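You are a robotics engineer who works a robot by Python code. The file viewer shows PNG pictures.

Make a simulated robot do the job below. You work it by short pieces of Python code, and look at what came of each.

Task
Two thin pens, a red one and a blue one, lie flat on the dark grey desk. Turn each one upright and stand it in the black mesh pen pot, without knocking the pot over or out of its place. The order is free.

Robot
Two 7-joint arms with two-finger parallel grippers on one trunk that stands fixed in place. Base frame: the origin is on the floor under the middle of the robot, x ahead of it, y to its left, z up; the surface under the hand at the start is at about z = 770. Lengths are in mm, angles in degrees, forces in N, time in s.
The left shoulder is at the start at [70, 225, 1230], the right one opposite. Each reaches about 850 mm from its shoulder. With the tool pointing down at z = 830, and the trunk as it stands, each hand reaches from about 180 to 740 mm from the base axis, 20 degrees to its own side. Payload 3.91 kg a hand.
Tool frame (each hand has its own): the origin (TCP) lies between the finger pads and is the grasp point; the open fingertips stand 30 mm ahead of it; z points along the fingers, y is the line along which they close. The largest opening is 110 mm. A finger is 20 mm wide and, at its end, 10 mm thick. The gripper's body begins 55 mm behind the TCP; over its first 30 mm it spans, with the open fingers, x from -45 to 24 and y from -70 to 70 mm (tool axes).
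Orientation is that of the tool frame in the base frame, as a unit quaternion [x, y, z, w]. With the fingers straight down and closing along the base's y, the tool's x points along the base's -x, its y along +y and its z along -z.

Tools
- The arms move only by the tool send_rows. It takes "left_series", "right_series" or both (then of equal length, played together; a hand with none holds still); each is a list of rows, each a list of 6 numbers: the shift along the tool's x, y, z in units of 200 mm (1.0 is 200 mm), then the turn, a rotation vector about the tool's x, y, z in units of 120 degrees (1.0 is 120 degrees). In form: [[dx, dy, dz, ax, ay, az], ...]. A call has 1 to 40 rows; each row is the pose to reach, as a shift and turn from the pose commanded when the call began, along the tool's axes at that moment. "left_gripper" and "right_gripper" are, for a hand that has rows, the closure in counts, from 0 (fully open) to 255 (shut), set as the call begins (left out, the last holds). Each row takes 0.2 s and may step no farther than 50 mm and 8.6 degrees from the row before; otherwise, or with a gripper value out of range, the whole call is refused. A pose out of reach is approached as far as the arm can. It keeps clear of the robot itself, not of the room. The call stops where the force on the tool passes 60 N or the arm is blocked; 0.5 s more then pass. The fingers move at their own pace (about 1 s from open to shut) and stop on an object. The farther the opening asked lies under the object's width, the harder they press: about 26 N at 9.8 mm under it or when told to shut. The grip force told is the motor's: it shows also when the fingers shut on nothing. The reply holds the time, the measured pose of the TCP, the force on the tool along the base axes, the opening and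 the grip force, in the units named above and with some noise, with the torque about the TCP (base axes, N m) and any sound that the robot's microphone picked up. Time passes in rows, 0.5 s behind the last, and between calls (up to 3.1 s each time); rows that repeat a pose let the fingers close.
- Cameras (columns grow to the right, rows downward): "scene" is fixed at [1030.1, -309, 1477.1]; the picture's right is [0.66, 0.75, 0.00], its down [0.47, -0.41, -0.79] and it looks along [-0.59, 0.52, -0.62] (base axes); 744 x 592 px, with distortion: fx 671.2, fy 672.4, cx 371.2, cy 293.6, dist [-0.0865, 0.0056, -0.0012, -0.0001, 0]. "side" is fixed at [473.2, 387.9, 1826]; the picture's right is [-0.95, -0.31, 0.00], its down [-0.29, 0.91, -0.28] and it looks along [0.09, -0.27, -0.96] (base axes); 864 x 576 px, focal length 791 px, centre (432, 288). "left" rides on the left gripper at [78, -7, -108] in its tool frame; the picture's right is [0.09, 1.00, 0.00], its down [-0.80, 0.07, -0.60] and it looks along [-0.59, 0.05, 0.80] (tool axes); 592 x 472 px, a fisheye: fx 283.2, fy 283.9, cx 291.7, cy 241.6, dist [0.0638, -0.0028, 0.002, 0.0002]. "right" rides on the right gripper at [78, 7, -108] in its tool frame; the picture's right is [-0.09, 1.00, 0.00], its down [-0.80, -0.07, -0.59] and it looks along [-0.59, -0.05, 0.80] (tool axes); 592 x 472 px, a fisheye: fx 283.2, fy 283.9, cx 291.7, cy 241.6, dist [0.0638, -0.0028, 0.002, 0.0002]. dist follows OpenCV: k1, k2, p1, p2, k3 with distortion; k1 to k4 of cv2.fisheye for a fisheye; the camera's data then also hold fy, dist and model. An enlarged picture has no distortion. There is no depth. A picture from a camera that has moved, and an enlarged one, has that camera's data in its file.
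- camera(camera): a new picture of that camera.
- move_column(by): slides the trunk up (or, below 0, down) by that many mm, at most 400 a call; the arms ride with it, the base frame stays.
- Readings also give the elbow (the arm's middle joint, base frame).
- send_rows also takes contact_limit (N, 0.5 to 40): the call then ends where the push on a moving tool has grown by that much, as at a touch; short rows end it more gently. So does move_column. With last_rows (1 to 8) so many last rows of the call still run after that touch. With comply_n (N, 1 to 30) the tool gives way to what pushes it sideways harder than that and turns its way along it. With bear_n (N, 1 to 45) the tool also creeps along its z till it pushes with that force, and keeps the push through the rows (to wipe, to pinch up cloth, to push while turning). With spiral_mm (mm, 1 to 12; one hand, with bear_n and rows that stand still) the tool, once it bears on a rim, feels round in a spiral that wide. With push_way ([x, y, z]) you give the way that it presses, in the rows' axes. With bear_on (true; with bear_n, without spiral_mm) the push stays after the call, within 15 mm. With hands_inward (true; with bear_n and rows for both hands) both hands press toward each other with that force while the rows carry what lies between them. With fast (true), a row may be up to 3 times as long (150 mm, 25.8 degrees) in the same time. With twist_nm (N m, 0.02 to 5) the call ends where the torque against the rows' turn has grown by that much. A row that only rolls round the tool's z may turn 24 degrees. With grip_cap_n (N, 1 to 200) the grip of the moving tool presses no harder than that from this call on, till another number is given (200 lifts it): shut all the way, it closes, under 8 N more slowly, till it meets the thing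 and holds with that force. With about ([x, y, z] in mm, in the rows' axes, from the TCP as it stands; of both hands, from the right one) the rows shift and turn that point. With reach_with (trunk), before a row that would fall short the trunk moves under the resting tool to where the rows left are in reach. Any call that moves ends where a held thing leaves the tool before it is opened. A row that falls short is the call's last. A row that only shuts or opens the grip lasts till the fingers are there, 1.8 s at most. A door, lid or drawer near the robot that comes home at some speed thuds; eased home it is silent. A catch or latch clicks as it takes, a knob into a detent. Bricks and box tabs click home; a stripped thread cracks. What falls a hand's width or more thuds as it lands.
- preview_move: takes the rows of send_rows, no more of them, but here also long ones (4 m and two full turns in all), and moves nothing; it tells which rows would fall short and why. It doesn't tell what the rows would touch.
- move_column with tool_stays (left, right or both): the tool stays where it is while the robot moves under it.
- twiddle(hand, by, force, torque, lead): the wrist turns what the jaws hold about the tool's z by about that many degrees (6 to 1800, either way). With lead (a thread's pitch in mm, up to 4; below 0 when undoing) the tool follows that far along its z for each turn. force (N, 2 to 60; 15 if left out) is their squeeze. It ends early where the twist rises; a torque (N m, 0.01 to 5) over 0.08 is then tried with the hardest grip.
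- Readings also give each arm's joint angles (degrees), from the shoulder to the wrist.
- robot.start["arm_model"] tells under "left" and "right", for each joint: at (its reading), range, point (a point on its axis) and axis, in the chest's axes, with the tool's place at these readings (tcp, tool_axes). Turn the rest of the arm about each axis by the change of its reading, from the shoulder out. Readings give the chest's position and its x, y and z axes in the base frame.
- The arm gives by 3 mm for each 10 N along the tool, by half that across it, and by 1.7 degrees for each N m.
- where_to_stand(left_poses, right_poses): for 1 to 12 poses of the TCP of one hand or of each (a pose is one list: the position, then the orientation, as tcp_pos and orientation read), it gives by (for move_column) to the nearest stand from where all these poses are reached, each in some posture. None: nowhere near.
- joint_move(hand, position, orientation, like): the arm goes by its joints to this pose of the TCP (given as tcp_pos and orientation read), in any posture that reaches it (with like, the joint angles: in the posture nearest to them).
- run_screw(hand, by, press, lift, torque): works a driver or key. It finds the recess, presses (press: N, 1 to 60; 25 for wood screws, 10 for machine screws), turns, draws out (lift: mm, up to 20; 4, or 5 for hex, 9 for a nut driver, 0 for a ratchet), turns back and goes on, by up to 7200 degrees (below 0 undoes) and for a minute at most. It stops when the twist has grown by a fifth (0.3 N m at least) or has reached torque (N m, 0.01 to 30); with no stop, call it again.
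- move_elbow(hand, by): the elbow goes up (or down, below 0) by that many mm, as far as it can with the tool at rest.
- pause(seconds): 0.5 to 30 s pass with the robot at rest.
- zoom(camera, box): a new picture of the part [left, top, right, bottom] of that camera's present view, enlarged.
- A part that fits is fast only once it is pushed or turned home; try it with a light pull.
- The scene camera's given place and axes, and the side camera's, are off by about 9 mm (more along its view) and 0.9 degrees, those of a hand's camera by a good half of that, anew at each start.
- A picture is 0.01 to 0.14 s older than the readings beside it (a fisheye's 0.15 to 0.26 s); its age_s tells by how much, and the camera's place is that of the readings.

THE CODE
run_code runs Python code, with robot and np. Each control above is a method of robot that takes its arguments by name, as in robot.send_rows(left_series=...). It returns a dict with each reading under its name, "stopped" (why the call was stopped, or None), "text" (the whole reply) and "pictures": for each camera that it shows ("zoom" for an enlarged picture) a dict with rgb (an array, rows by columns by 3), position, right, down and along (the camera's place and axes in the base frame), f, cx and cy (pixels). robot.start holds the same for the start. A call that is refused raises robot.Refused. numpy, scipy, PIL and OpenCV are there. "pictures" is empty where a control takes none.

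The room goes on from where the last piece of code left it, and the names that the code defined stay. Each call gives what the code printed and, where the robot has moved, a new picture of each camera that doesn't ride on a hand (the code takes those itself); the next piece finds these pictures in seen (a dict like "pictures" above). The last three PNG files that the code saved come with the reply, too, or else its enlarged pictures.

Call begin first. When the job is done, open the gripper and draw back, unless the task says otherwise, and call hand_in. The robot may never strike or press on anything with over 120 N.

Request:
begin()

```text
The code runs in /workdir/runs/start0.
clock: 0.0
left_tcp_pos: [442.1, 425.8, 1089.9]
left_orientation: [0.0, 1.0, -0.001, -0.001]
left_force: [0.3, -0.2, 0.2]
left_ft_torque: [-0.02, -0.02, 0.02]
left_gripper_width: 109.8
left_finger_force: 0.1
left_joint angles: [-19.6, 126.0, 16.7, 100.9, -75.9, 31.5, 116.5]
left_elbow: [145.8, 465.1, 1396.2]
right_tcp_pos: [509.9, -36.8, 1092.4]
right_orientation: [0.0, 1.0, 0.0, 0.0]
right_force: [-0.5, -1.0, -0.7]
right_ft_torque: [-0.01, -0.01, -0.01]
right_gripper_width: 109.9
right_finger_force: 0.0
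right_joint angles: [118.5, 13.3, -106.8, 83.2, -83.7, 28.4, 157.5]
right_elbow: [334.4, -277.6, 1366.6]
trunk travel left (down, up): [-725.0, 215.0]
chest position: [4.4, 2.4, 1230.4]
chest axes: [[1.0, 0.0004, -0.0041], [-0.0004, 1.0, -0.0017], [0.0041, 0.0017, 1.0]]
at 0 s; pictures: scene, side
```

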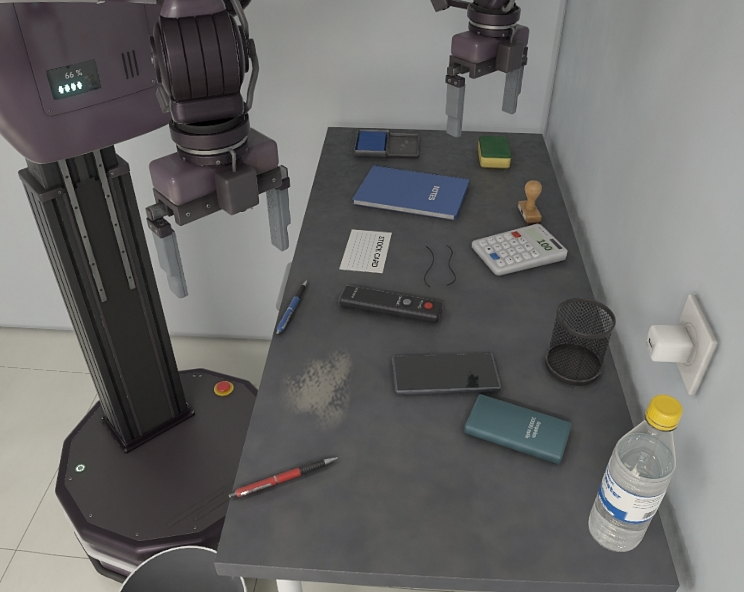

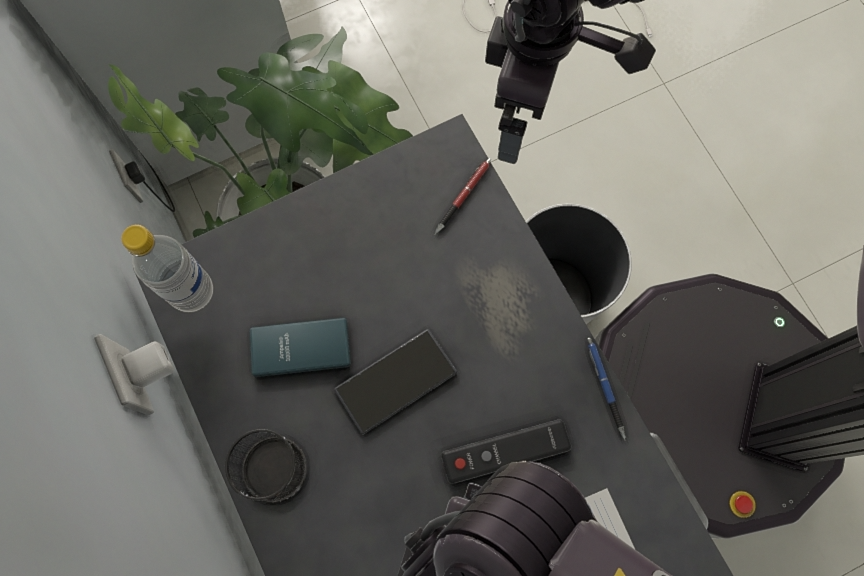

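```python
import numpy as np, cv2
from PIL import Image
print(robot.start.keys())
for k,v in robot.start['pictures'].items():
    print(k,{a:(b if a!='rgb' else b.shape) for a,b in v.items()})
print(robot.start['arm_model'])
def save(p,name): Image.fromarray(np.asarray(p['rgb']).astype(np.uint8)).save(name)
r=robot.camera(camera='right'); PR=r['pictures']['right']; save(PR,'r.png'); print({a:b for a,b in PR.items() if a!='rgb'})
r=robot.camera(camera='left'); PL=r['pictures']['left']; save(PL,'l.png'); print({a:b for a,b in PL.items() if a!='rgb'})
print(r['text'])
```

```text
dict_keys(['stopped', 'text', 'clock', 'left_tcp_pos', 'left_orientation', 'left_force', 'left_ft_torque', 'left_gripper_width', 'left_finger_force', 'left_joint angles', 'left_elbow', 'right_tcp_pos', 'right_orientation', 'right_force', 'right_ft_torque', 'right_gripper_width', 'right_finger_force', 'right_joint angles', 'right_elbow', 'trunk travel left (down, up)', 'chest position', 'chest axes', 'pictures', 'arm_model'])
scene {'position': array([1030.1, -309. , 1477.1]), 'right': array([0.6591, 0.7521, 0.    ]), 'down': array([ 0.4658, -0.4082, -0.7851]), 'along': array([-0.5904,  0.5174, -0.6194]), 'f': 671.2, 'cx': 371.2, 'cy': 293.6, 'fy': 672.4, 'dist': array([-0.0865,  0.0056, -0.0012, -0.0001,  0.    ]), 'model': 'radial', 'age_s': 0.026, 'rgb': (592, 744, 3)}
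right {'position': array([ 431.6,  -30.4, 1200. ]), 'right': array([ 8.640e-02,  9.962e-01, -2.000e-04]), 'down': array([ 0.8017, -0.0694,  0.5937]), 'along': array([ 0.5915, -0.0515, -0.8047]), 'f': 283.2, 'cx': 291.7, 'cy': 241.6, 'fy': 283.9, 'dist': array([ 0.0638, -0.0028,  0.002 ,  0.0002]), 'model': 'fisheye', 'age_s': 0.187, 'rgb': (472, 592, 3)}
left {'position': array([ 365.6,  419.4, 1196.7]), 'right': array([-8.730e-02,  9.962e-01, -3.000e-04]), 'down': array([0.8027, 0.0705, 0.5922]), 'along': array([ 0.59  ,  0.0514, -0.8058]), 'f': 283.2, 'cx': 291.7, 'cy': 241.6, 'fy': 283.9, 'dist': array([ 0.0638, -0.0028,  0.002 ,  0.0002]), 'model': 'fisheye', 'age_s': 0.228, 'rgb': (472, 592, 3)}
side {'position': array([ 473.2,  387.9, 1826. ]), 'right': array([-0.9517, -0.3072,  0.    ]), 'down': array([-0.2948,  0.9134, -0.2805]), 'along': array([ 0.0862, -0.267 , -0.9598]), 'f': 791.3, 'cx': 432.0, 'cy': 288.0, 'age_s': 0.028, 'rgb': (576, 864, 3)}
{'left': {'at': [-19.58, 125.96, 16.66, 100.87, -75.91, 31.49, 116.46], 'range': [[-66.0, 170.0], [-23.0, 147.0], [-147.0, 147.0], [2.0, 144.0], [-84.0, 84.0], [-115.0, 115.0], [-172.0, 172.0]], 'point': [[65.0, 153.0, 0.7], [65.0, 223.0, 0.8], [82.5, 295.7, 50.8], [143.0, 462.1, 165.5], [414.5, 386.8, 118.6], [432.5, 422.1, 54.8], [432.9, 422.2, -0.2]], 'axis': [[0.0, -1.0, -0.0017], [0.9435, 0.0006, -0.3313], [-0.1946, -0.8085, -0.5555], [0.0137, 0.564, -0.8257], [-0.376, -0.7622, -0.5269], [-0.8953, 0.4454, -0.0054], [-0.0072, -0.0023, 1.0]], 'slides': [False, False, False, False, False, False, False], 'tcp': [433.8, 422.5, -135.2], 'tool_axes': [[-1.0, -0.0001, -0.0072], [-0.0001, 1.0, 0.0023], [0.0072, 0.0023, -1.0]]}, 'right': {'at': [118.49, 13.27, -106.79, 83.24, -83.7, 28.4, 157.49], 'range': [[-66.0, 170.0],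 [-23.0, 147.0], [-147.0, 147.0], [2.0, 144.0], [-84.0, 84.0], [-115.0, 115.0], [-172.0, 172.0]], 'point': [[65.0, -157.0, 0.2], [65.0, -227.0, 0.1], [141.8, -247.8, 42.1], [327.7, -277.5, 137.4], [466.3, -28.2, 121.3], [499.8, -41.7, 55.6], [500.3, -41.5, 0.6]], 'axis': [[0.0, -1.0, -0.0017], [0.4805, 0.0015, -0.877], [0.8535, -0.2304, 0.4673], [-0.4019, 0.2796, 0.8719], [0.8086, -0.3385, 0.4813], [0.383, 0.9237, 0.0062], [0.0083, 0.0033, -1.0]], 'slides': [False, False, False, False, False, False, False], 'tcp': [501.4, -41.0, -134.4], 'tool_axes': [[-1.0, 0.0001, -0.0083], [0.0001, 1.0, 0.0033], [0.0083, 0.0033, -1.0]]}}
{'position': array([ 431.6,  -30.4, 1200. ]), 'right': array([ 8.640e-02,  9.962e-01, -2.000e-04]), 'down': array([ 0.8017, -0.0694,  0.5937]), 'along': array([ 0.5915, -0.0515, -0.8047]), 'f': 283.2, 'cx': 291.7, 'cy': 241.6, 'fy': 283.9, 'dist': array([ 0.0638, -0.0028,  0.002 ,  0.0002]), 'model': 'fisheye', 'age_s': 0.187}
{'position': array([ 365.6,  419.4, 1196.7]), 'right': array([-8.730e-02,  9.962e-01, -3.000e-04]), 'down': array([0.8027, 0.0705, 0.5922]), 'along': array([ 0.59  ,  0.0514, -0.8058]), 'f': 283.2, 'cx': 291.7, 'cy': 241.6, 'fy': 283.9, 'dist': array([ 0.0638, -0.0028,  0.002 ,  0.0002]), 'model': 'fisheye', 'age_s': 0.228}
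taken
at 0 s; pictures: r.png, l.png
```

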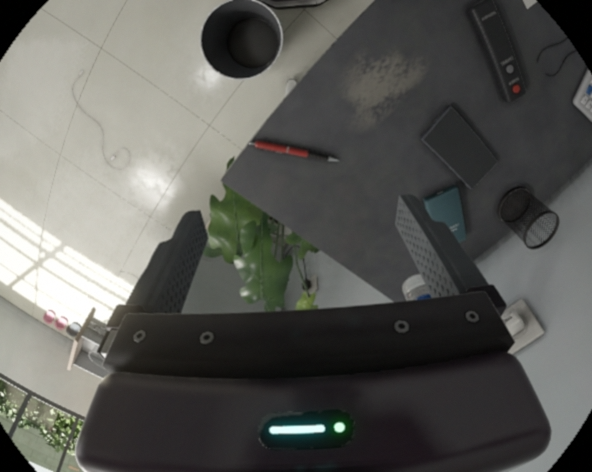

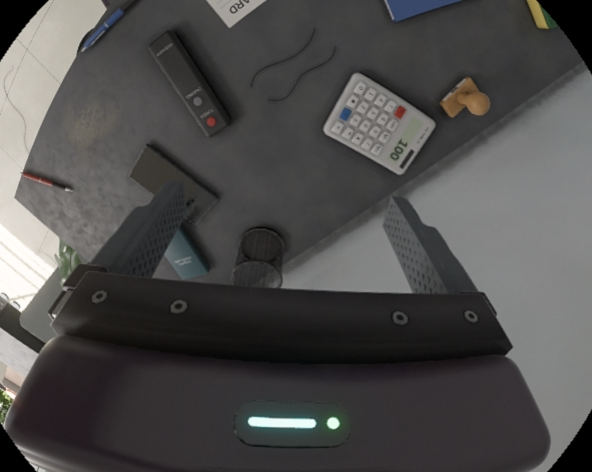

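```python
from scipy.spatial.transform import Rotation as Rot, Slerp
np.set_printoptions(precision=1,suppress=True)
def ray(p,u,v):
    f=p['f']; fy=p.get('fy',f)
    K=np.array([[f,0,p['cx']],[0,fy,p['cy']],[0,0,1.]])
    pt=np.array([[[u,v]]],float)
    m=p.get('model')
    if m=='fisheye':
        x=(u-p['cx'])/f; y=(v-p['cy'])/fy; rd=np.hypot(x,y); k=p['dist']; th=rd
        for _ in range(30): th=rd/(1+k[0]*th**2+k[1]*th**4+k[2]*th**6+k[3]*th**8)
        d=np.array([x/max(rd,1e-9)*np.sin(th),y/max(rd,1e-9)*np.sin(th),np.cos(th)])
    elif m=='radial':
        x,y=cv2.undistortPoints(pt,K,np.array(p['dist'],float))[0,0]; d=np.array([x,y,1])
    else: d=np.array([(u-p['cx'])/f,(v-p['cy'])/fy,1])
    w=d[0]*np.array(p['right'])+d[1]*np.array(p['down'])+d[2]*np.array(p['along'])
    return np.array(p['position'],float), w/np.linalg.norm(w)
def onz(p,u,v,z):
    o,d=ray(p,u,v); return o+d*(z-o[2])/d[2]
def proj(p,X):
    q=np.array(X,float)-p['position']; c=np.array([q@p['right'],q@p['down'],q@p['along']])
    f=p['f']; fy=p.get('fy',f); m=p.get('model')
    if m=='fisheye':
        r=np.hypot(c[0],c[1]); th=np.arctan2(r,c[2]); k=p['dist']; rd=th*(1+k[0]*th**2+k[1]*th**4+k[2]*th**6+k[3]*th**8)
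        x,y=c[0]/r*rd,c[1]/r*rd
    else:
        x,y=c[0]/c[2],c[1]/c[2]
        if m=='radial':
            k1,k2,p1,p2,k3=p['dist']; r2=x*x+y*y; s=1+k1*r2+k2*r2*r2+k3*r2**3
            x,y=x*s+2*p1*x*y+p2*(r2+2*x*x), y*s+p1*(r2+2*y*y)+2*p2*x*y
    return np.array([p['cx']+f*x,p['cy']+fy*y])
def tri(*obs):
    A=np.zeros((3,3)); b=np.zeros(3); L=[]
    for p,u,v in obs:
        o,d=ray(p,u,v); M=np.eye(3)-np.outer(d,d); A+=M; b+=M@o; L.append((o,M))
    X=np.linalg.solve(A,b); return X,[round(float(np.linalg.norm(M@(X-o))),1) for o,M in L]
SC=robot.start['pictures']['scene']; SD=robot.start['pictures']['side']
def zoom(cam,box,name=None):
    p=robot.zoom(camera=cam,box=[int(b) for b in box])['pictures']['zoom']
    if name: save(p,name)
    return p
Z1=zoom('side',[400,130,530,260],'z1.png')
Z2=zoom('side',[545,325,675,455],'z2.png')
Z3=zoom('scene',[520,280,640,400],'z3.png')
print(Z1['rgb'].shape)
print('red tip',tri((SC,338,459),(SD,436,235),(PR,339,160)))
print('red end',tri((SC,230,497),(SD,490,159),(PR,250,143)))
print('blue tip',tri((SC,307,281),(SD,625,441)))
print('blue end',tri((SC,277,333),(SD,589,338),(PL,80,50)))
print('pot top',tri((SC,584,318),(SD,265,467),(PR,541,230)))
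print('pot bot',tri((SC,573,363),(SD,275,465),(PR,514,204),(PL,262,245)))
print('corner',tri((SC,216,564),(SD,463,115),(PR,222,179)))
```

```text
(576, 864, 3)
red tip (array([589.1,  23.1, 774.8]), [4.8, 4.5, 7.6])
red end (array([ 549.5, -113.6,  773.2]), [5.5, 3.7, 8.8])
blue tip (array([262.8, 216.4, 776.1]), [0.4, 0.4])
blue end (array([342.9,  97.7, 779.7]), [0.4, 1.0, 0.7])
pot top (array([685.2, 392.7, 866.5]), [3.1, 5.3, 3.6])
pot bot (array([687. , 390.6, 778.6]), [2.7, 4.5, 3.0, 2.5])
corner (array([ 609.6, -173.7,  762.5]), [4.5, 5.1, 9.2])
at 0 s; pictures: z1.png, z2.png, z3.png
```

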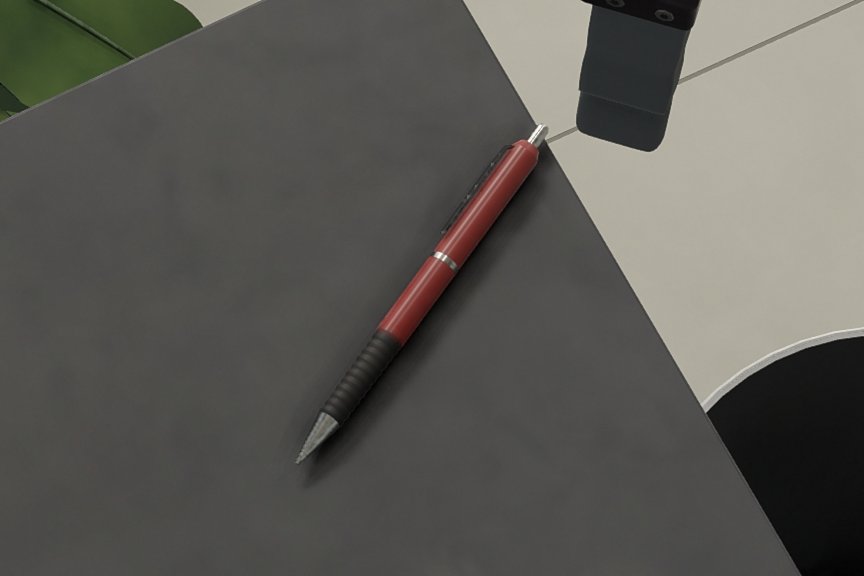

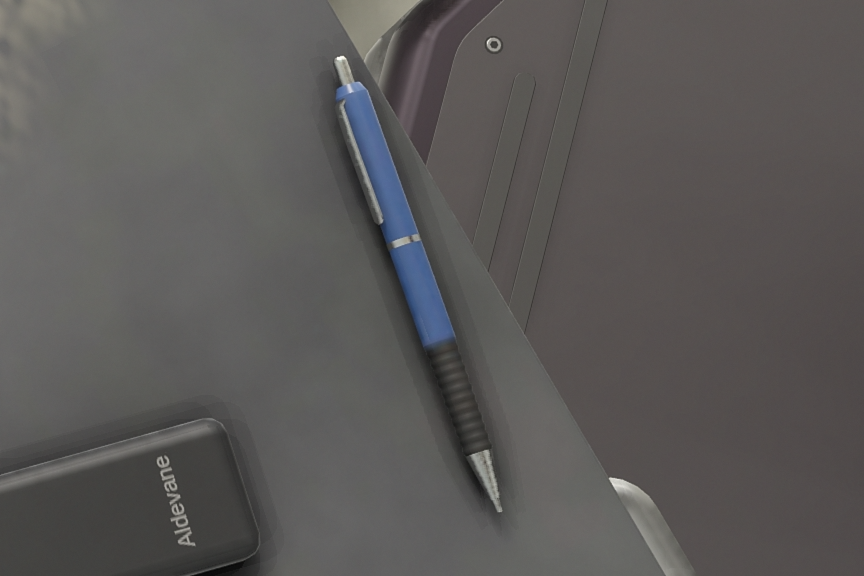

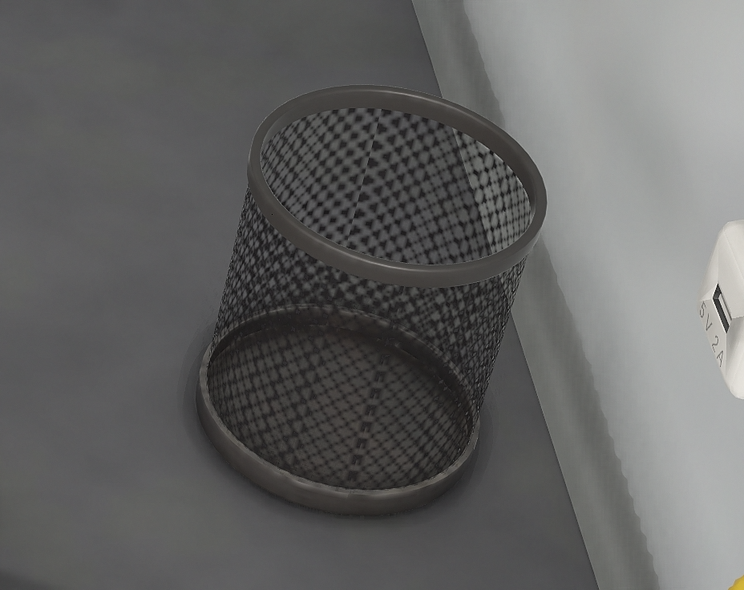

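```python
for n,(u,v) in dict(c1=(216,564),c2=(328,127),c3=(543,133),c4=(679,587),phone=(446,373),bank=(518,428),remote=(391,303),calc=(520,250),bottle=(615,530),card=(365,251)).items():
    print(n,onz(SC,u,v,770))
print('charger',tri((SC,668,343),(SD,148,365)))
print('bottle cap',tri((SC,664,408),(SD,137,238)))
AM=robot.start['arm_model']
def fk(hand,q,chest=None,caxes=None):
    m=AM[hand]; R=np.eye(3); t=np.zeros(3); pts=[]
    for i in range(7):
        a=np.array(m['axis'][i]); a/=np.linalg.norm(a); p=np.array(m['point'][i])
        pts.append(R@p+t)
        Ri=Rot.from_rotvec(a*np.radians(q[i]-m['at'][i])).as_matrix()
        t=R@(p-Ri@p)+t; R=R@Ri
    P=R@np.array(m['tcp'])+t; Rt=R@np.array(m['tool_axes']).T
    c=np.array(robot.start['chest position'] if chest is None else chest); A=np.array(robot.start['chest axes'] if caxes is None else caxes).T
    return A@P+c, A@Rt, [A@p+c for p in pts]
print(fk('left',AM['left']['at']))
from scipy.optimize import least_squares
def ik(hand,P,R,q0,chest=None,w=0.02):
    rg=np.array(AM[hand]['range'])
    def res(q):
        p,r,_=fk(hand,q,chest)
        return np.r_[p-P, 200*Rot.from_matrix(R@r.T).as_rotvec(), w*(q-q0)]
    s=least_squares(res,np.clip(q0,rg[:,0]+3.1,rg[:,1]-3.1),bounds=(rg[:,0]+3,rg[:,1]-3))
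    return s.x, np.linalg.norm(s.fun[:6])
def frame(z,x):
    z=np.array(z,float); z/=np.linalg.norm(z); x=np.array(x,float); x-=z*(x@z); x/=np.linalg.norm(x)
    return np.c_[x,np.cross(z,x),z]
DOWN=np.array([0,0,-1.])
tr=np.array([.28,.96,0]); tb=np.array([-.56,.83,0])
q0=np.array(AM['left']['at'])
rng=np.random.default_rng(0)
def many(P,R,n=12,chest=None):
    rg=np.array(AM['left']['range']); out=[]
    for i in range(n):
        qq=q0 if i==0 else rng.uniform(rg[:,0],rg[:,1])
        q,e=ik('left',np.array(P,float),R,qq,chest)
        if e<2: out.append(q); print('   ',q,'elbow',fk('left',q,chest)[2][3])
    return out
for nm,t,P in (('red',tr,[560,-80,800]),('blue',tb,[320,130,800])):
    for s in (-1,1):
        a=np.radians(20); z=DOWN*np.cos(a)+t*np.sin(a)
        print(nm,'cam on', 'button' if s<0 else 'tip'); many(P,frame(z,s*t),8)
for s in (1,-1):
    a=np.radians(20); h=np.array([np.cos(.5),np.sin(.5),0]); z=h*np.cos(a)+DOWN*np.sin(a)
    print('pot cam', 'up' if s>0 else 'down'); many(np.array([686,391,890])-25*z,frame(z,[0,0,s]),10)
```

```text
c1 [ 613.7 -179.6  770. ]
c2 [-219.2  642.3  770. ]
c3 [ 154.9 1023.3  770. ]
c4 [983.1 191.4 770. ]
phone [571.9 240.  770. ]
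bank [710.9 237.4 770. ]
remote [397.  289.9 770. ]
calc [440.4 576.2 770. ]
bottle [891.2 200.4 770. ]
card [253.1 356.7 770. ]
charger (array([828.5, 328.7, 951.7]), [1.9, 1.9])
bottle cap (array([887. , 200.6, 982.2]), [2.3, 2.3])
(array([ 437.5,  424.8, 1092.7]), array([[-1., -0.,  0.],
       [-0.,  1.,  0.],
       [-0.,  0., -1.]]), [array([  69.3,  155.4, 1230.6]), array([  69.3,  225.4, 1230.6]), array([  87. ,  298.2, 1280.4]), array([ 147.9,  464.8, 1394.5]), array([ 419.2,  389.6, 1346.6]), array([ 437. ,  424.8, 1282.7]), array([ 437.1,  424.8, 1227.7])])
red cam on button
red cam on tip
blue cam on button
blue cam on tip
pot cam up
    [  96.2   39.1 -144.    83.6  -14.3  -56.9  -27.5] elbow [ 309.7  405.7 1240.3]
    [  17.6   30.2  -28.2   81.8   32.2  -39.6 -146.4] elbow [165.9 368.3 984.3]
    [ 15.   -5.7  12.1  83.   21.9 -23.3 169. ] elbow [165.4 200.1 946.8]
pot cam down
    [ 35.5  48.2 -61.9  82.4  27.5 -50.6  66.3] elbow [ 200.6  437.3 1062.4]
    [ 57.8  53.5 -92.2  83.4  17.4 -56.1  92.4] elbow [ 233.3  454.8 1126.2]
    [  64.    53.5 -100.1   83.6   14.   -57.    99.4] elbow [ 242.3  454.9 1142.3]
    [ 63.9  53.5 -99.9  83.6  14.1 -57.   99.2] elbow [ 242.1  454.9 1141.9]
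    [ 18.2  31.4 -29.8  81.8  32.2 -40.3  35.3] elbow [167.3 373.4 987.9]
at 0 s; pictures: none, as the robot has not moved
```

```python
def quat(R): return Rot.from_matrix(R).as_quat().tolist()
def pose(P,R): return [float(x) for x in P]+quat(R)
for nm,t,P in (('red',tr,[565,-65,800]),('blue',tb,[315,138,800])):
    for s in (-1,1):
      for ad in (0,20):
        a=np.radians(ad); z=DOWN*np.cos(a)+t*np.sin(a)
        r=robot.where_to_stand(left_poses=[pose(P,frame(z,s*t))])
        print(nm,'cam on', 'button' if s<0 else 'tip',ad, r['text'])
c0=np.array(robot.start['chest position'])
for dz in (-100,-200):
  for nm,t,P in (('red',tr,[565,-65,800]),('blue',tb,[315,138,800])):
    for s in (-1,1):
        a=np.radians(0); z=DOWN*np.cos(a)+t*np.sin(a)
        print(dz,nm,'cam on', 'button' if s<0 else 'tip'); many(P,frame(z,s*t),5,c0+[0,0,dz])
```

```text
red cam on button 0 by: None
red cam on button 20 by: None
red cam on tip 0 by: None
red cam on tip 20 by: None
blue cam on button 0 by: 0.0
blue cam on button 20 by: 0.0
blue cam on tip 0 by: 0.0
blue cam on tip 20 by: 0.0
-100 red cam on button
    [  85.8  -16.8 -102.1   30.1  -81.     7.4 -148.4] elbow [ 349.9  120.2 1106. ]
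-100 red cam on tip
    [  85.8  -16.8 -102.1   30.1  -81.     7.3   31.6] elbow [ 349.9  120.2 1105.9]
    [  39.2  -20.   -25.5   60.2    8.  -103.5  -82.1] elbow [259.7 114.9 925.9]
-100 blue cam on button
-100 blue cam on tip
-200 red cam on button
-200 red cam on tip
    [ 102.8  -15.  -113.5   42.2  -81.    28.1   40.6] elbow [ 349.   130.2 1086.1]
    [ 102.8  -15.  -113.5   42.2  -81.    28.1   40.6] elbow [ 349.   130.1 1086. ]
-200 blue cam on button
-200 blue cam on tip
    [-45.6 144.   52.6 139.2 -58.6  16.8 130.1] elbow [ 258.   388.9 1198.1]
    [-45.6 144.   52.6 139.2 -58.6  16.8 130.1] elbow [ 257.8  388.9 1198.3]
at 0 s; pictures: scene, side
```

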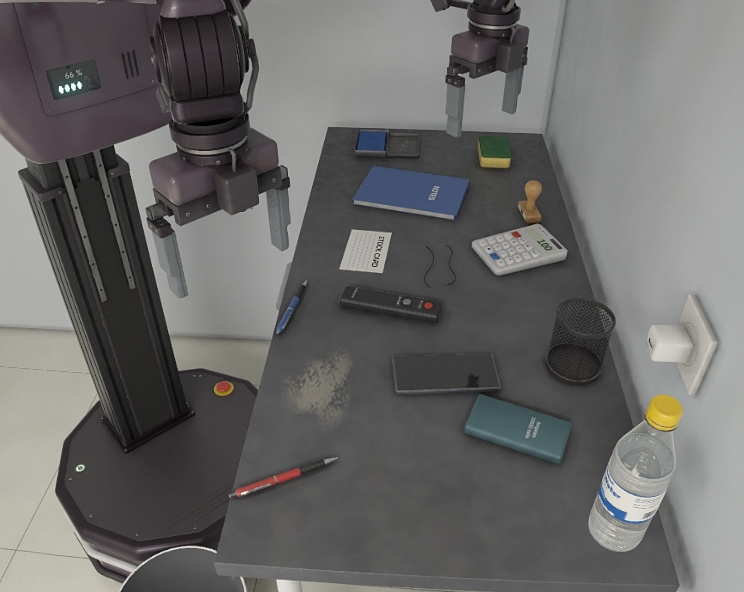

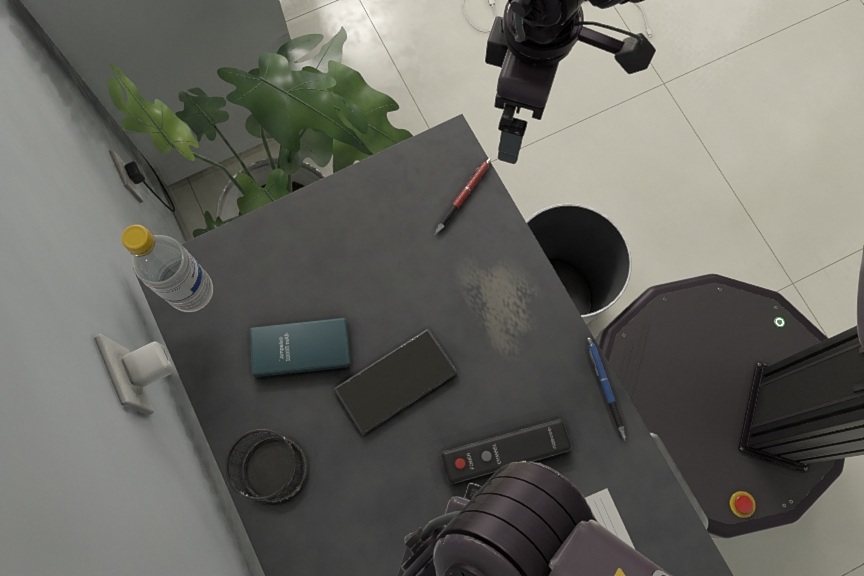

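```python
ST=dict(robot.start)
def upd(r):
    for k,v in r.items():
        if k not in('pictures','text','stopped'): ST[k]=v
    return r
def cur(h):
    return np.array(ST[h+'_tcp_pos'],float), Rot.from_quat(ST[h+'_orientation']).as_matrix()
CMD={h:cur(h) for h in ('left','right')}
def rows_for(h,wps,step=30,astep=6,start=None):
    P0,R0=start or CMD[h]; rows=[]; Pa,Ra=P0,R0
    for P,R in wps:
        P=np.array(P,float); R=Ra if R is None else R
        rv=Rot.from_matrix(Ra.T@R).as_rotvec()
        n=max(1,int(np.ceil(max(np.linalg.norm(P-Pa)/step,np.degrees(np.linalg.norm(rv))/astep))))
        for i in range(1,n+1):
            s=i/n; Pi=Pa+(P-Pa)*s; Ri=Ra@Rot.from_rotvec(rv*s).as_matrix()
            rows.append(np.r_[R0.T@(Pi-P0)/200,np.degrees(Rot.from_matrix(R0.T@Ri).as_rotvec())/120].tolist())
        Pa,Ra=P,R
    return rows,(Pa,Ra)
def brief(h):
    P,R=cur(h)
    print(h,'P',P,'x',np.round(R[:,0],3).tolist(),'z',np.round(R[:,2],3).tolist(),'F',ST[h+'_force'],'w',ST[h+'_gripper_width'],'ff',ST[h+'_finger_force'],'q',ST[h+'_joint angles'],'elb',ST[h+'_elbow'],'chest',ST['chest position'])
def go(h,wps,step=30,astep=6,grip=None,hold=0,verbose=False,**kw):
    rows,end=rows_for(h,wps,step,astep); rows+= [rows[-1]]*hold
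    assert len(rows)<=40,len(rows)
    a={h+'_series':rows}; a.update(kw)
    if grip is not None: a[h+'_gripper']=int(grip)
    r=upd(robot.send_rows(**a))
    P,R=cur(h); e=np.linalg.norm(P-end[0]); ea=np.degrees(Rot.from_matrix(R.T@end[1]).magnitude())
    if r['stopped'] or e>4 or ea>2:
        print('!! stopped',r['stopped'],'err',e,ea); print(r['text']); CMD[h]=(P,R)
    else:
        CMD[h]=end
        if verbose: print(r['text'])
    brief(h); return r
def prev(h,wps,step=60,astep=12):
    rows,_=rows_for(h,wps,step,astep); r=robot.preview_move(**{h+'_series':rows}); print(len(rows),r['text']); return r
for ad in (0,15,30):
  for psi in (20,45,60):
    for s in (1,-1):
        a=np.radians(ad); h=np.array([np.cos(np.radians(psi)),np.sin(np.radians(psi)),0]); z=h*np.cos(a)+DOWN*np.sin(a)
        pp=pose(np.array([686,391,900])-25*z,frame(z,[0,0,s]))
        print(ad,psi,s,'R',robot.where_to_stand(right_poses=[pp])['text'],'L',robot.where_to_stand(left_poses=[pp])['text'])
Pr,Rr=CMD['right']
prev('right',[([400,-380,1092],Rr)])
```

```text
0 20 1 R by: None L by: -100.0
0 20 -1 R by: None L by: -100.0
0 45 1 R by: None L by: -100.0
0 45 -1 R by: None L by: -100.0
0 60 1 R by: None L by: -200.0
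0 60 -1 R by: None L by: -200.0
15 20 1 R by: None L by: 0.0
15 20 -1 R by: None L by: 0.0
15 45 1 R by: None L by: -100.0
15 45 -1 R by: None L by: -100.0
15 60 1 R by: None L by: -200.0
15 60 -1 R by: None L by: -200.0
30 20 1 R by: None L by: 0.0
30 20 -1 R by: None L by: 0.0
30 45 1 R by: None L by: 0.0
30 45 -1 R by: None L by: 0.0
30 60 1 R by: None L by: -200.0
30 60 -1 R by: None L by: -200.0
7 right hand would fall short: row 7 (row 7: joint 3, 5 at its end (1 is at the shoulder); short by 34.0 mm and 0.0 degrees; another posture of the arm reaches the last pose; with reach_with the robot looks for a place from which the rows are in reach)
at 0 s; pictures: scene, side
```

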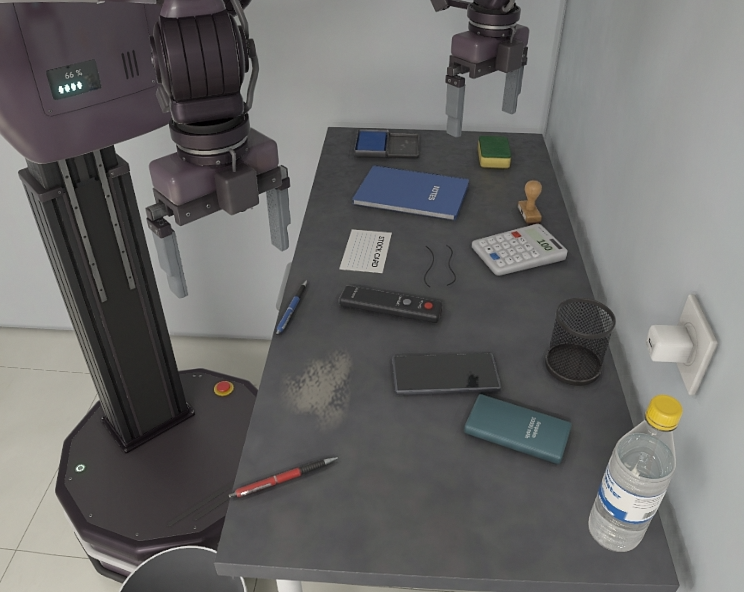

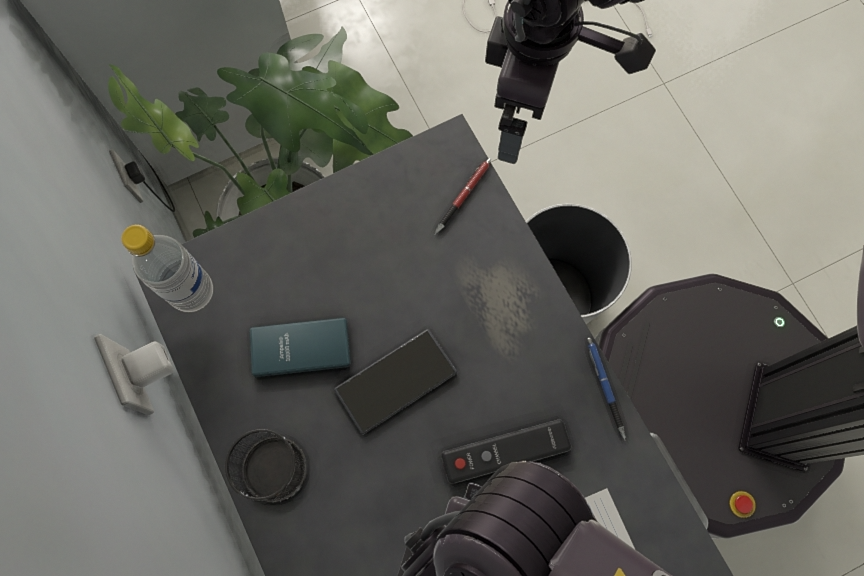

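```python
Rr0=CMD['right'][1]
Rred=frame(DOWN,-tr)
prev('right',[([560,-60,950],Rred)])
Rred2=frame(DOWN,tr)
prev('right',[([560,-60,950],Rred2)])
prev('right',[([560,-60,950],Rred2),([560,-60,797],Rred2)])
prev('right',[([560,-60,950],Rred),([560,-60,797],Rred)])
prev('right',[([520,-60,930],Rr0)])
```

```text
7 every row is in reach
9 right hand would fall short: row 2, 3, 4, 5, 6, 7, 8, 9 (row 2: joint 5, 7 at its end (1 is at the shoulder); short by 8.0 mm and 6.0 degrees; another posture of the arm reaches the last pose; with reach_with the robot looks for a place from which the rows are in reach)
12 right hand would fall short: row 2, 3, 4, 5, 6, 7, 8, 9, 10, 11, 12 (row 2: joint 5, 7 at its end (1 is at the shoulder); short by 8.0 mm and 6.0 degrees; another posture of the arm reaches the last pose; with reach_with the robot looks for a place from which the rows are in reach)
10 every row is in reach
3 every row is in reach
at 0 s; pictures: scene, side
```

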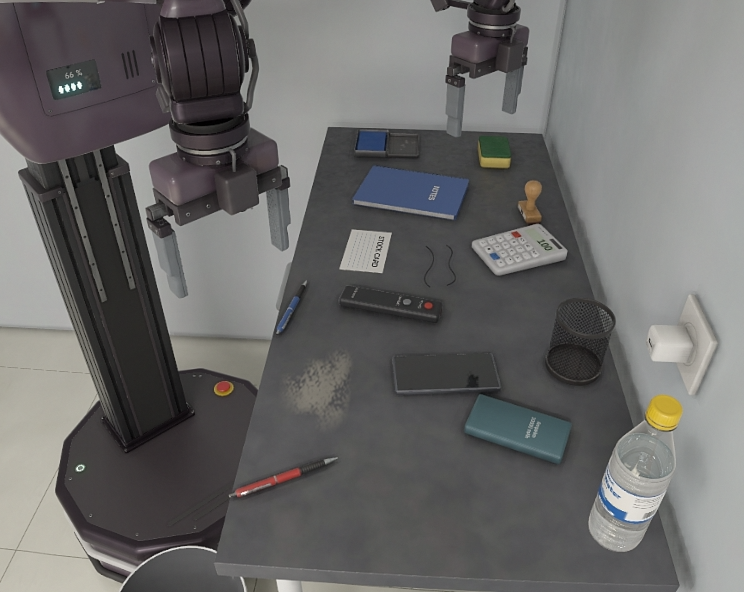

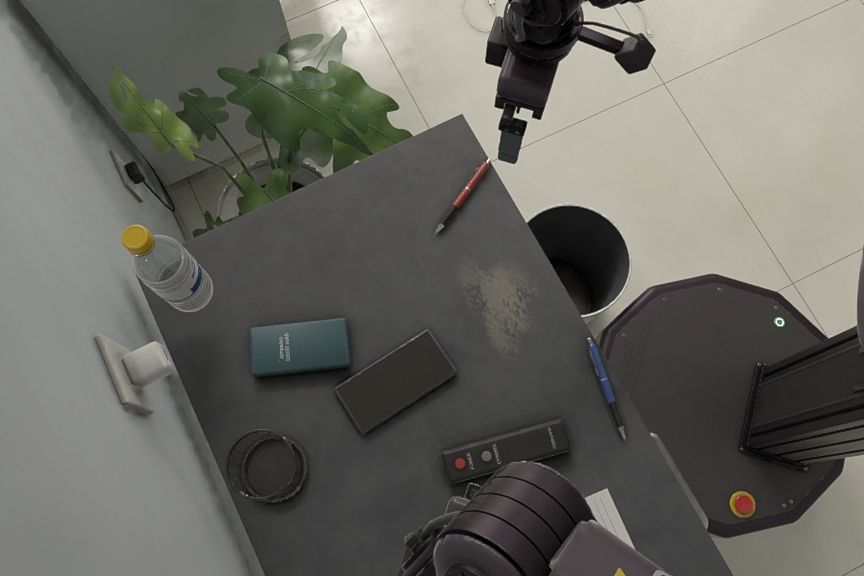

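```python
def cam(h,name=None):
    p=upd(robot.camera(camera=h))['pictures'][h]
    if name: save(p,name)
    return p
go('right',[([560,-60,950],Rred)],hold=2)
A1=cam('right','a1.png')
go('right',[([565,-50,880],Rred)],hold=2)
A2=cam('right','a2.png')
```

```text
right P [559.4 -61.8 949.3] x [-0.283, -0.959, -0.004] z [-0.001, 0.004, -1.0] F [-0.4, 1.5, 0.3] w 109.9 ff 0.1 q [111.0, 7.8, -128.9, 76.6, -58.8, 28.1, 86.1] elb [356.3, -248.8, 1329.7] chest [5.4, 2.0, 1231.0]
right P [566.5 -52.1 879.3] x [-0.283, -0.959, -0.004] z [-0.001, 0.004, -1.0] F [0.0, 1.1, 0.7] w 109.9 ff 0.1 q [100.9, 4.4, -128.7, 68.4, -57.4, 23.3, 83.6] elb [368.8, -232.5, 1273.7] chest [5.0, 3.1, 1226.6]
at 5 s; pictures: scene, side, a1.png, a2.png
```

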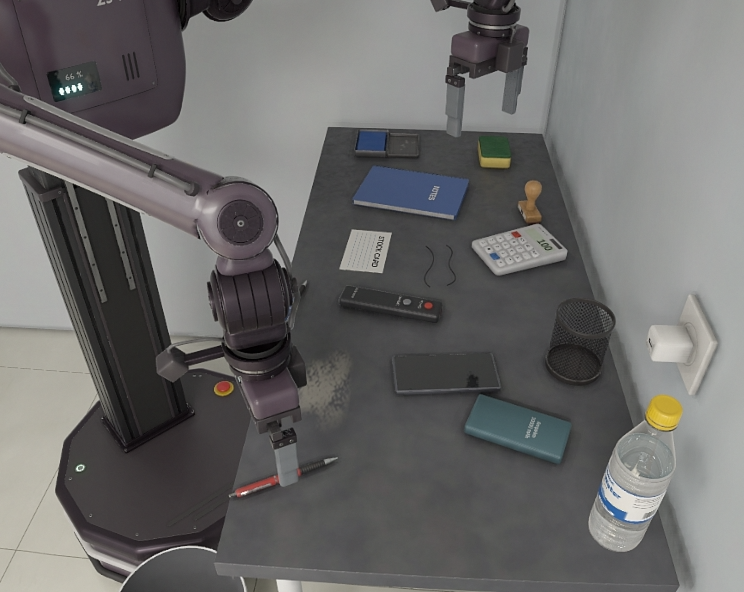

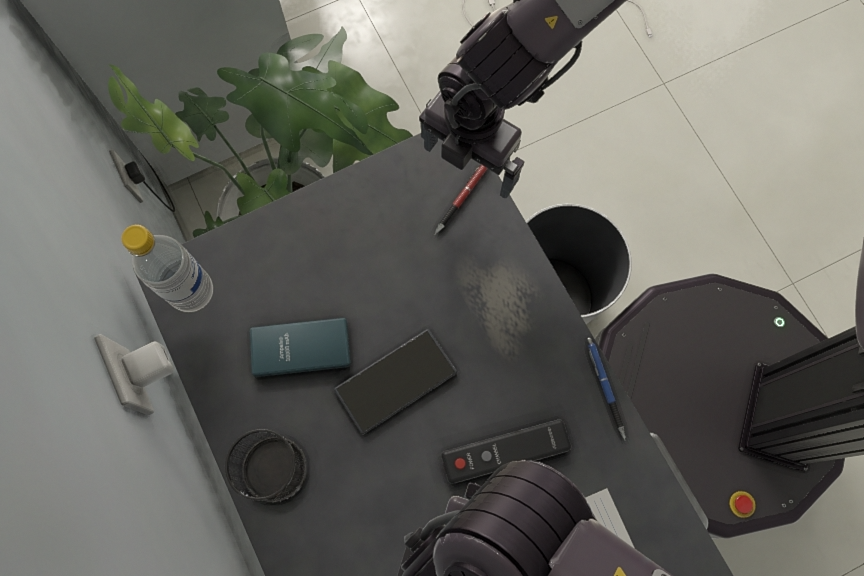

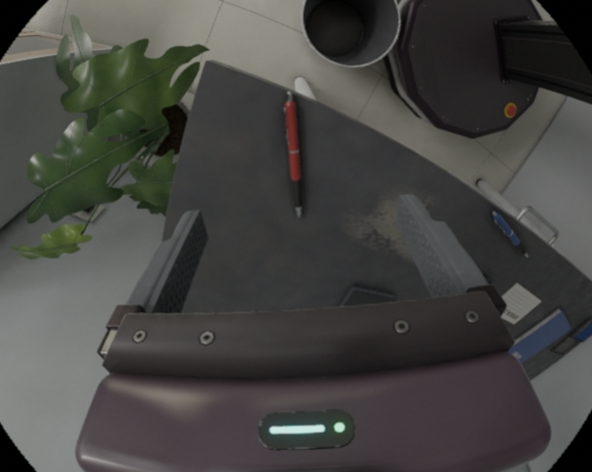

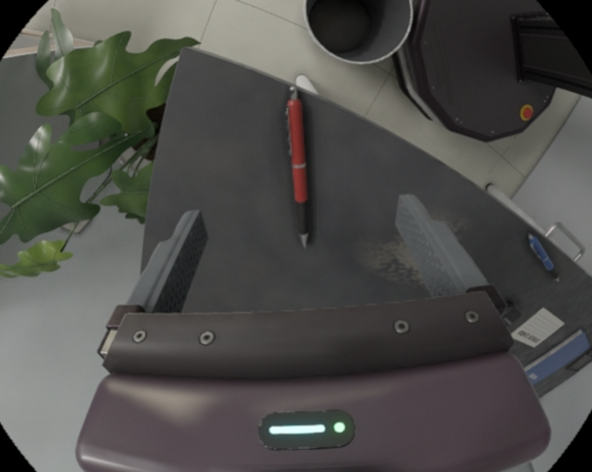

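```python
ZA=zoom('right',[200,70,400,260],'za.png'); print(ZA['rgb'].shape,{a:b for a,b in ZA.items() if a!='rgb'})
print('tip',tri((PR,339,160),(A1,299,218),(A2,305,249)))
print('end',tri((PR,250,143),(A1,289,91),(A2,293,85)))
print('corner',tri((PR,222,179),(A1,208,60),(A2,184,47)))
for z in (770,775):
    print(z,onz(A2,305,249,z),onz(A2,293,85,z),onz(A2,300,166,z), onz(A1,299,218,z),onz(A1,289,91,z))
```

```text
(592, 592, 3) {'position': array([ 538.6, -123. ,  988.8]), 'right': array([-0.9,  0.4,  0. ]), 'down': array([0.3, 0.7, 0.6]), 'along': array([ 0.2,  0.6, -0.8]), 'f': 724.9, 'cx': 269.2, 'cy': 526.3, 'age_s': 0.176}
tip (array([585.9,  28.3, 785.9]), [1.5, 1.4, 0.5])
end (array([ 545.5, -104. ,  790.8]), [2.6, 1.3, 1.4])
corner (array([ 602.4, -159.7,  782.3]), [1.8, 1.5, 0.4])
770 [589.3  40.7 770. ] [ 545.2 -103.2  770. ] [563.5 -41.2 770. ] [588.1  36.4 770. ] [ 545.4 -102.4  770. ]
775 [588.1  36.9 775. ] [ 545.1 -103.6  775. ] [563.  -43.1 775. ] [587.1  33.4 775. ] [ 545.2 -102.9  775. ]
at 5 s; pictures: za.png
```

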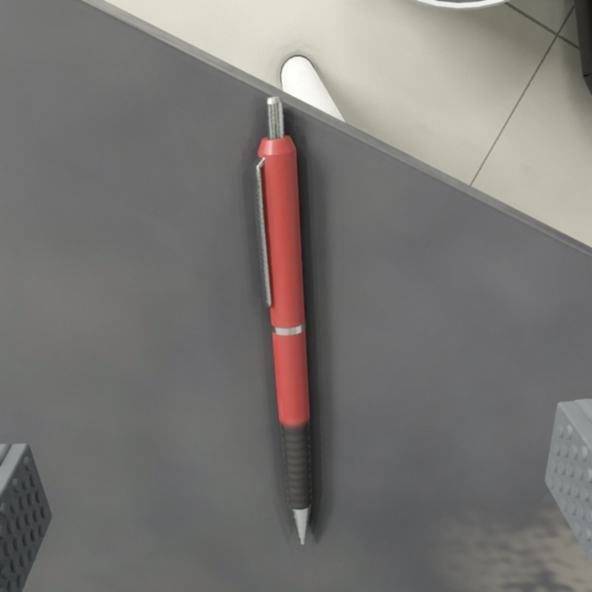

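```python
import time
def sweep(hand,P,R,chest=None,n=30):
    rg=np.array(AM[hand]['range']); out=[]
    for i in range(n):
        qq=np.array([rng.uniform(-20,140),rng.uniform(-20,80),rng.uniform(-145,0),rng.uniform(40,130),rng.uniform(-80,20),rng.uniform(-90,60),rng.uniform(-170,170)])
        q,e=ik(hand,np.array(P,float),R,qq,chest,w=0.01)
        if e<1.5: out.append(q)
    out.sort(key=lambda q:q[0]); keep=[]
    for q in out:
        if not keep or np.abs(q-keep[-1]).max()>15: keep.append(q)
    for q in keep: print('    ',q,'elbow',fk(hand,q,chest)[2][3])
    return keep
t0=time.time()
for dz in (0,100):
  for ad in (0,20):
    a=np.radians(ad); z=DOWN*np.cos(a)+tb*np.sin(a)
    print(dz,'blue',ad); sweep('left',np.array([315,138,776])-26*z,frame(z,-tb),c0+[0,0,dz],12)
print(time.time()-t0)
```

```text
0 blue 0
     [ -20.9    8.8  -19.8  123.1    4.2 -100.5  141.4] elbow [-19.4 264.6 946. ]
     [ -17.4   14.9  -27.5  122.6   24.3 -101.2  130.9] elbow [ -1.1 293.8 946.4]
     [ -13.2   19.4  -34.2  121.7   39.9 -102.6  122.8] elbow [ 20.1 314.5 947.7]
     [ 56.9  43.7 -88.4 117.1 -81.  -30.8 -75.4] elbow [ 262.9  418.2 1105. ]
     [  71.1   42.1 -104.9  118.4  -71.7  -25.2  -72. ] elbow [ 290.3  412.4 1149.6]
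     [  98.5   27.4 -137.6  121.   -47.6  -13.9  -61.1] elbow [ 340.9  351.7 1256.2]
0 blue 20
     [  81.4   19.6 -116.4  103.   -81.    -5.   -61.1] elbow [ 353.3  309.3 1178.6]
     [  95.    10.7 -133.1  106.   -64.2    5.7  -54.9] elbow [ 366.8  266.9 1242.8]
100 blue 0
     [-20.7   7.6 -15.3 106.7 -16.1 -84.6 157. ] elbow [ -17.8  259.9 1044.9]
     [-20.1   6.  -23.6 105.9  29.1 -84.5 119.2] elbow [ -16.2  249.  1043.3]
     [-19.4   7.8 -13.1 105.8 -30.2 -84.4 169. ] elbow [ -11.2  261.5 1043.2]
     [-16.1   0.7 -26.8 101.5  64.  -82.7  86.2] elbow [   3.2  220.2 1037.3]
     [ 35.3  40.4 -77.2 100.7 -68.6 -43.1 -99.1] elbow [ 212.   405.3 1136.4]
     [ 51.7  39.9 -98.2 102.  -61.2 -34.8 -90.9] elbow [ 257.9  402.8 1177.8]
     [  67.8   34.6 -119.2  103.4  -52.   -26.8  -81.7] elbow [ 303.2  381.7 1224.5]
100 blue 20
     [  -5.9    9.4  -28.7   94.5  -16.1 -103.2  169. ] elbow [  56.4  265.1 1032.8]
     [  -5.4    0.4  -15.3   89.7  -55.4 -107.  -164.5] elbow [  60.1  222.4 1030.1]
     [  -4.8   11.9  -33.7   95.    -1.6 -103.   159.3] elbow [  61.1  276.3 1034.4]
     [  -2.9   13.9  -39.2   94.7   13.6 -103.1  149.1] elbow [  69.8  285.3 1035.9]
     [  60.3   18.7 -107.2   83.5  -81.   -21.1  -75.2] elbow [ 318.5  303.5 1181.7]
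     [  77.3    8.8 -133.    88.1  -63.    -2.8  -64.1] elbow [ 357.6  256.9 1251.4]
8.973191022872925
at 5 s; pictures: none, as the robot has not moved
```

```python
def topmap(p,x0,x1,y0,y1,z=772,s=1.0,name='map.png',grid=50):
    xs=np.arange(x1,x0,-1/s); ys=np.arange(y1,y0,-1/s)
    X,Y=np.meshgrid(xs,ys,indexing='ij')
    Q=np.stack([X,Y,np.full_like(X,z)],-1)-p['position']
    c=np.stack([Q@p['right'],Q@p['down'],Q@p['along']],-1)
    f=p['f']; fy=p.get('fy',f); m=p.get('model')
    if m=='fisheye':
        r=np.hypot(c[...,0],c[...,1]); th=np.arctan2(r,c[...,2]); k=p['dist']; rd=th*(1+k[0]*th**2+k[1]*th**4+k[2]*th**6+k[3]*th**8)
        x,y=c[...,0]/r*rd,c[...,1]/r*rd
    else:
        x,y=c[...,0]/c[...,2],c[...,1]/c[...,2]
        if m=='radial':
            k1,k2,p1,p2,k3=p['dist']; r2=x*x+y*y; ss=1+k1*r2+k2*r2*r2
            x,y=x*ss+2*p1*x*y+p2*(r2+2*x*x), y*ss+p1*(r2+2*y*y)+2*p2*x*y
    im=cv2.remap(np.asarray(p['rgb']).astype(np.uint8),(p['cx']+f*x).astype(np.float32),(p['cy']+fy*y).astype(np.float32),cv2.INTER_CUBIC)
    im=np.ascontiguousarray(im); ov=im.copy()
    for gx in range(int(np.ceil(x0/grid))*grid,int(x1),grid):
        v=int(round((x1-gx)*s)); cv2.line(ov,(0,v),(im.shape[1],v),(255,255,0),1); cv2.putText(im,str(gx),(2,v-2),0,0.4,(255,255,0))
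    for gy in range(int(np.ceil(y0/grid))*grid,int(y1),grid):
        u=int(round((y1-gy)*s)); cv2.line(ov,(u,0),(u,im.shape[0]),(255,255,0),1); cv2.putText(im,str(gy),(u+2,12),0,0.4,(255,255,0))
    im=cv2.addWeighted(im,0.8,ov,0.2,0)
    if name: Image.fromarray(im).save(name)
    return im
topmap(SC,150,1000,-220,700,name='map.png')
for P,t in (([590,90,776],[0.28,0.96,0]),([590,90,776],[0.7,0.7,0]),([590,70,776],[0.96,0.28,0])):
  t=np.array(t)
  for ad in (0,20):
    a=np.radians(ad); z=DOWN*np.cos(a)+t*np.sin(a)
    print(P,t,ad); sweep('left',np.array(P)-26*z,frame(z,-t),c0+[0,0,-50],8)
```

```text
[590, 90, 776] [0.3 1.  0. ] 0
     [  32.4   -8.3  -10.5   68.1   -6.3 -101.4   93.2] elbow [244.6 178.8 940.8]
     [  33.4   -9.4   -5.    66.2  -25.8 -101.6  108.4] elbow [248.9 175.  944.8]
     [  76.9    9.2  -87.7   45.8  -81.    -9.4 -160.7] elbow [ 361.   253.7 1113.3]
     [ 100.4    1.2 -142.9   62.3  -44.5   31.5 -126.9] elbow [ 367.5  219.7 1218.8]
[590, 90, 776] [0.3 1.  0. ] 20
     [  37.9   -0.9  -39.7   65.    15.2 -102.6   91.2] elbow [265.5 207.8 953.5]
     [  39.1   -4.6  -23.7   60.3  -41.2 -103.1  135.5] elbow [271.6 193.7 960.4]
     [  84.1   -5.7 -113.7   41.3  -81.    -3.7 -146.6] elbow [ 363.6  177.6 1141.8]
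     [  95.6  -12.4 -144.    52.3  -63.1   23.9 -128.6] elbow [ 359.9  149.5 1193. ]
[590, 90, 776] [0.7 0.7 0. ] 0
     [  93.4    5.7 -126.6   56.9  -60.1   21.8 -169. ] elbow [ 369.6  239.3 1186.3]
     [ 100.8    0.8 -144.    62.6  -43.2   32.1 -154.5] elbow [ 367.1  217.9 1221. ]
[590, 90, 776] [0.7 0.7 0. ] 20
     [ 30.7   3.1 -35.4  76.7   2.3 -96.2  73.8] elbow [236.7 230.  930.9]
     [ 31.4   3.1 -39.   76.   17.5 -96.3  62. ] elbow [239.2 229.1 932.5]
     [ 39.1  -5.9 -46.2  59.2  81.  -93.9   5.6] elbow [267.4 180.2 959. ]
     [  90.1    4.2 -118.8   64.2  -69.7   -6.7 -162.5] elbow [ 369.8  230.1 1171.4]
     [ 100.    -3.4 -138.9   68.8  -56.1    8.7 -150. ] elbow [ 366.1  194.9 1217.8]
[590, 70, 776] [1.  0.3 0. ] 0
     [  33.5   -9.   -16.4   66.1    9.4 -100.8   25.6] elbow [248.5 173.  944.9]
     [  34.   -10.3   -8.2   65.1  -20.7 -100.9   49.1] elbow [250.4 169.4 947.2]
     [ 76.9   5.7 -87.7  42.6 -81.   -9.5 142.2] elbow [ 362.2  235.3 1113.3]
     [  82.8    5.4 -103.    46.7  -75.1    4.   148.9] elbow [ 366.9  234.3 1138.5]
[590, 70, 776] [1.  0.3 0. ] 20
     [ 26.4  -0.8 -36.2  79.4  38.9 -88.5  12.4] elbow [216.9 209.3 919.2]
     [ 26.7   2.4 -26.3  81.1 -27.5 -89.   68.5] elbow [220.1 229.3 920.5]
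     [  88.4   12.1 -113.5   73.9  -62.9  -14.7  169. ] elbow [ 366.1  270.6 1164.5]
at 5 s; pictures: map.png
```

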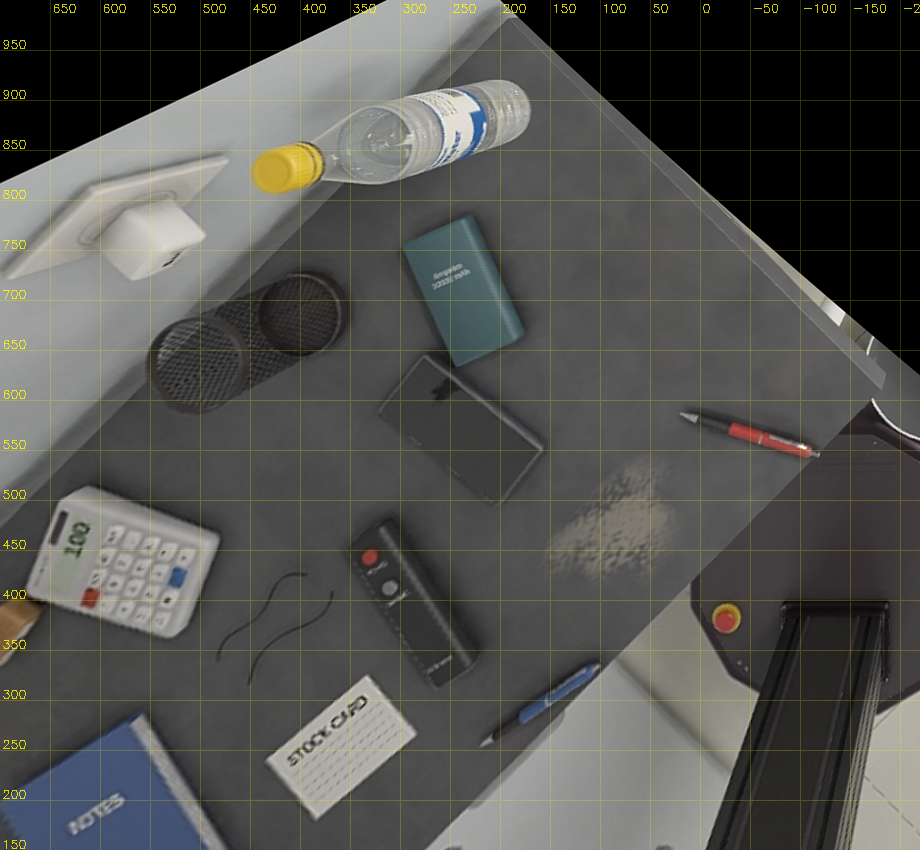

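```python
for P in ([582,90,776],[575,60,776],[570,20,776],[565,-20,776]):
  for ad in (0,20):
    a=np.radians(ad); z=DOWN*np.cos(a)+tr*np.sin(a)
    print(P,ad,robot.where_to_stand(left_poses=[pose(np.array(P)-26*z,frame(z,-tr))])['text'])
prev('right',[([590,115,880],Rred),([590,115,800],Rred)])
go('right',[([625,-50,840],Rred)],grip=255,hold=8)
A3=cam('right','a3.png')
```

```text
[582, 90, 776] 0 by: -300.0
[582, 90, 776] 20 by: None
[575, 60, 776] 0 by: -300.0
[575, 60, 776] 20 by: None
[570, 20, 776] 0 by: -300.0
[570, 20, 776] 20 by: None
[565, -20, 776] 0 by: -500.0
[565, -20, 776] 20 by: None
5 right hand would fall short: row 3, 4, 5 (row 3: the arm would meet the robot's body; short by 50.0 mm and 0.0 degrees; no clear posture reaches the last pose from here; it does with the tool turned by [29.0, -8.0, 0.0] degrees about the base axes; with reach_with the robot looks for a place from which the rows are in reach)
right P [625.6 -51.9 840.8] x [-0.277, -0.961, 0.003] z [-0.003, -0.002, -1.0] F [0.8, -0.4, 0.1] w 0.2 ff 20.0 q [85.6, -8.7, -129.4, 30.5, -63.7, 29.8, 64.0] elb [363.3, -165.4, 1197.1] chest [5.7, 1.6, 1233.1]
at 8 s; pictures: scene, side, a3.png
```

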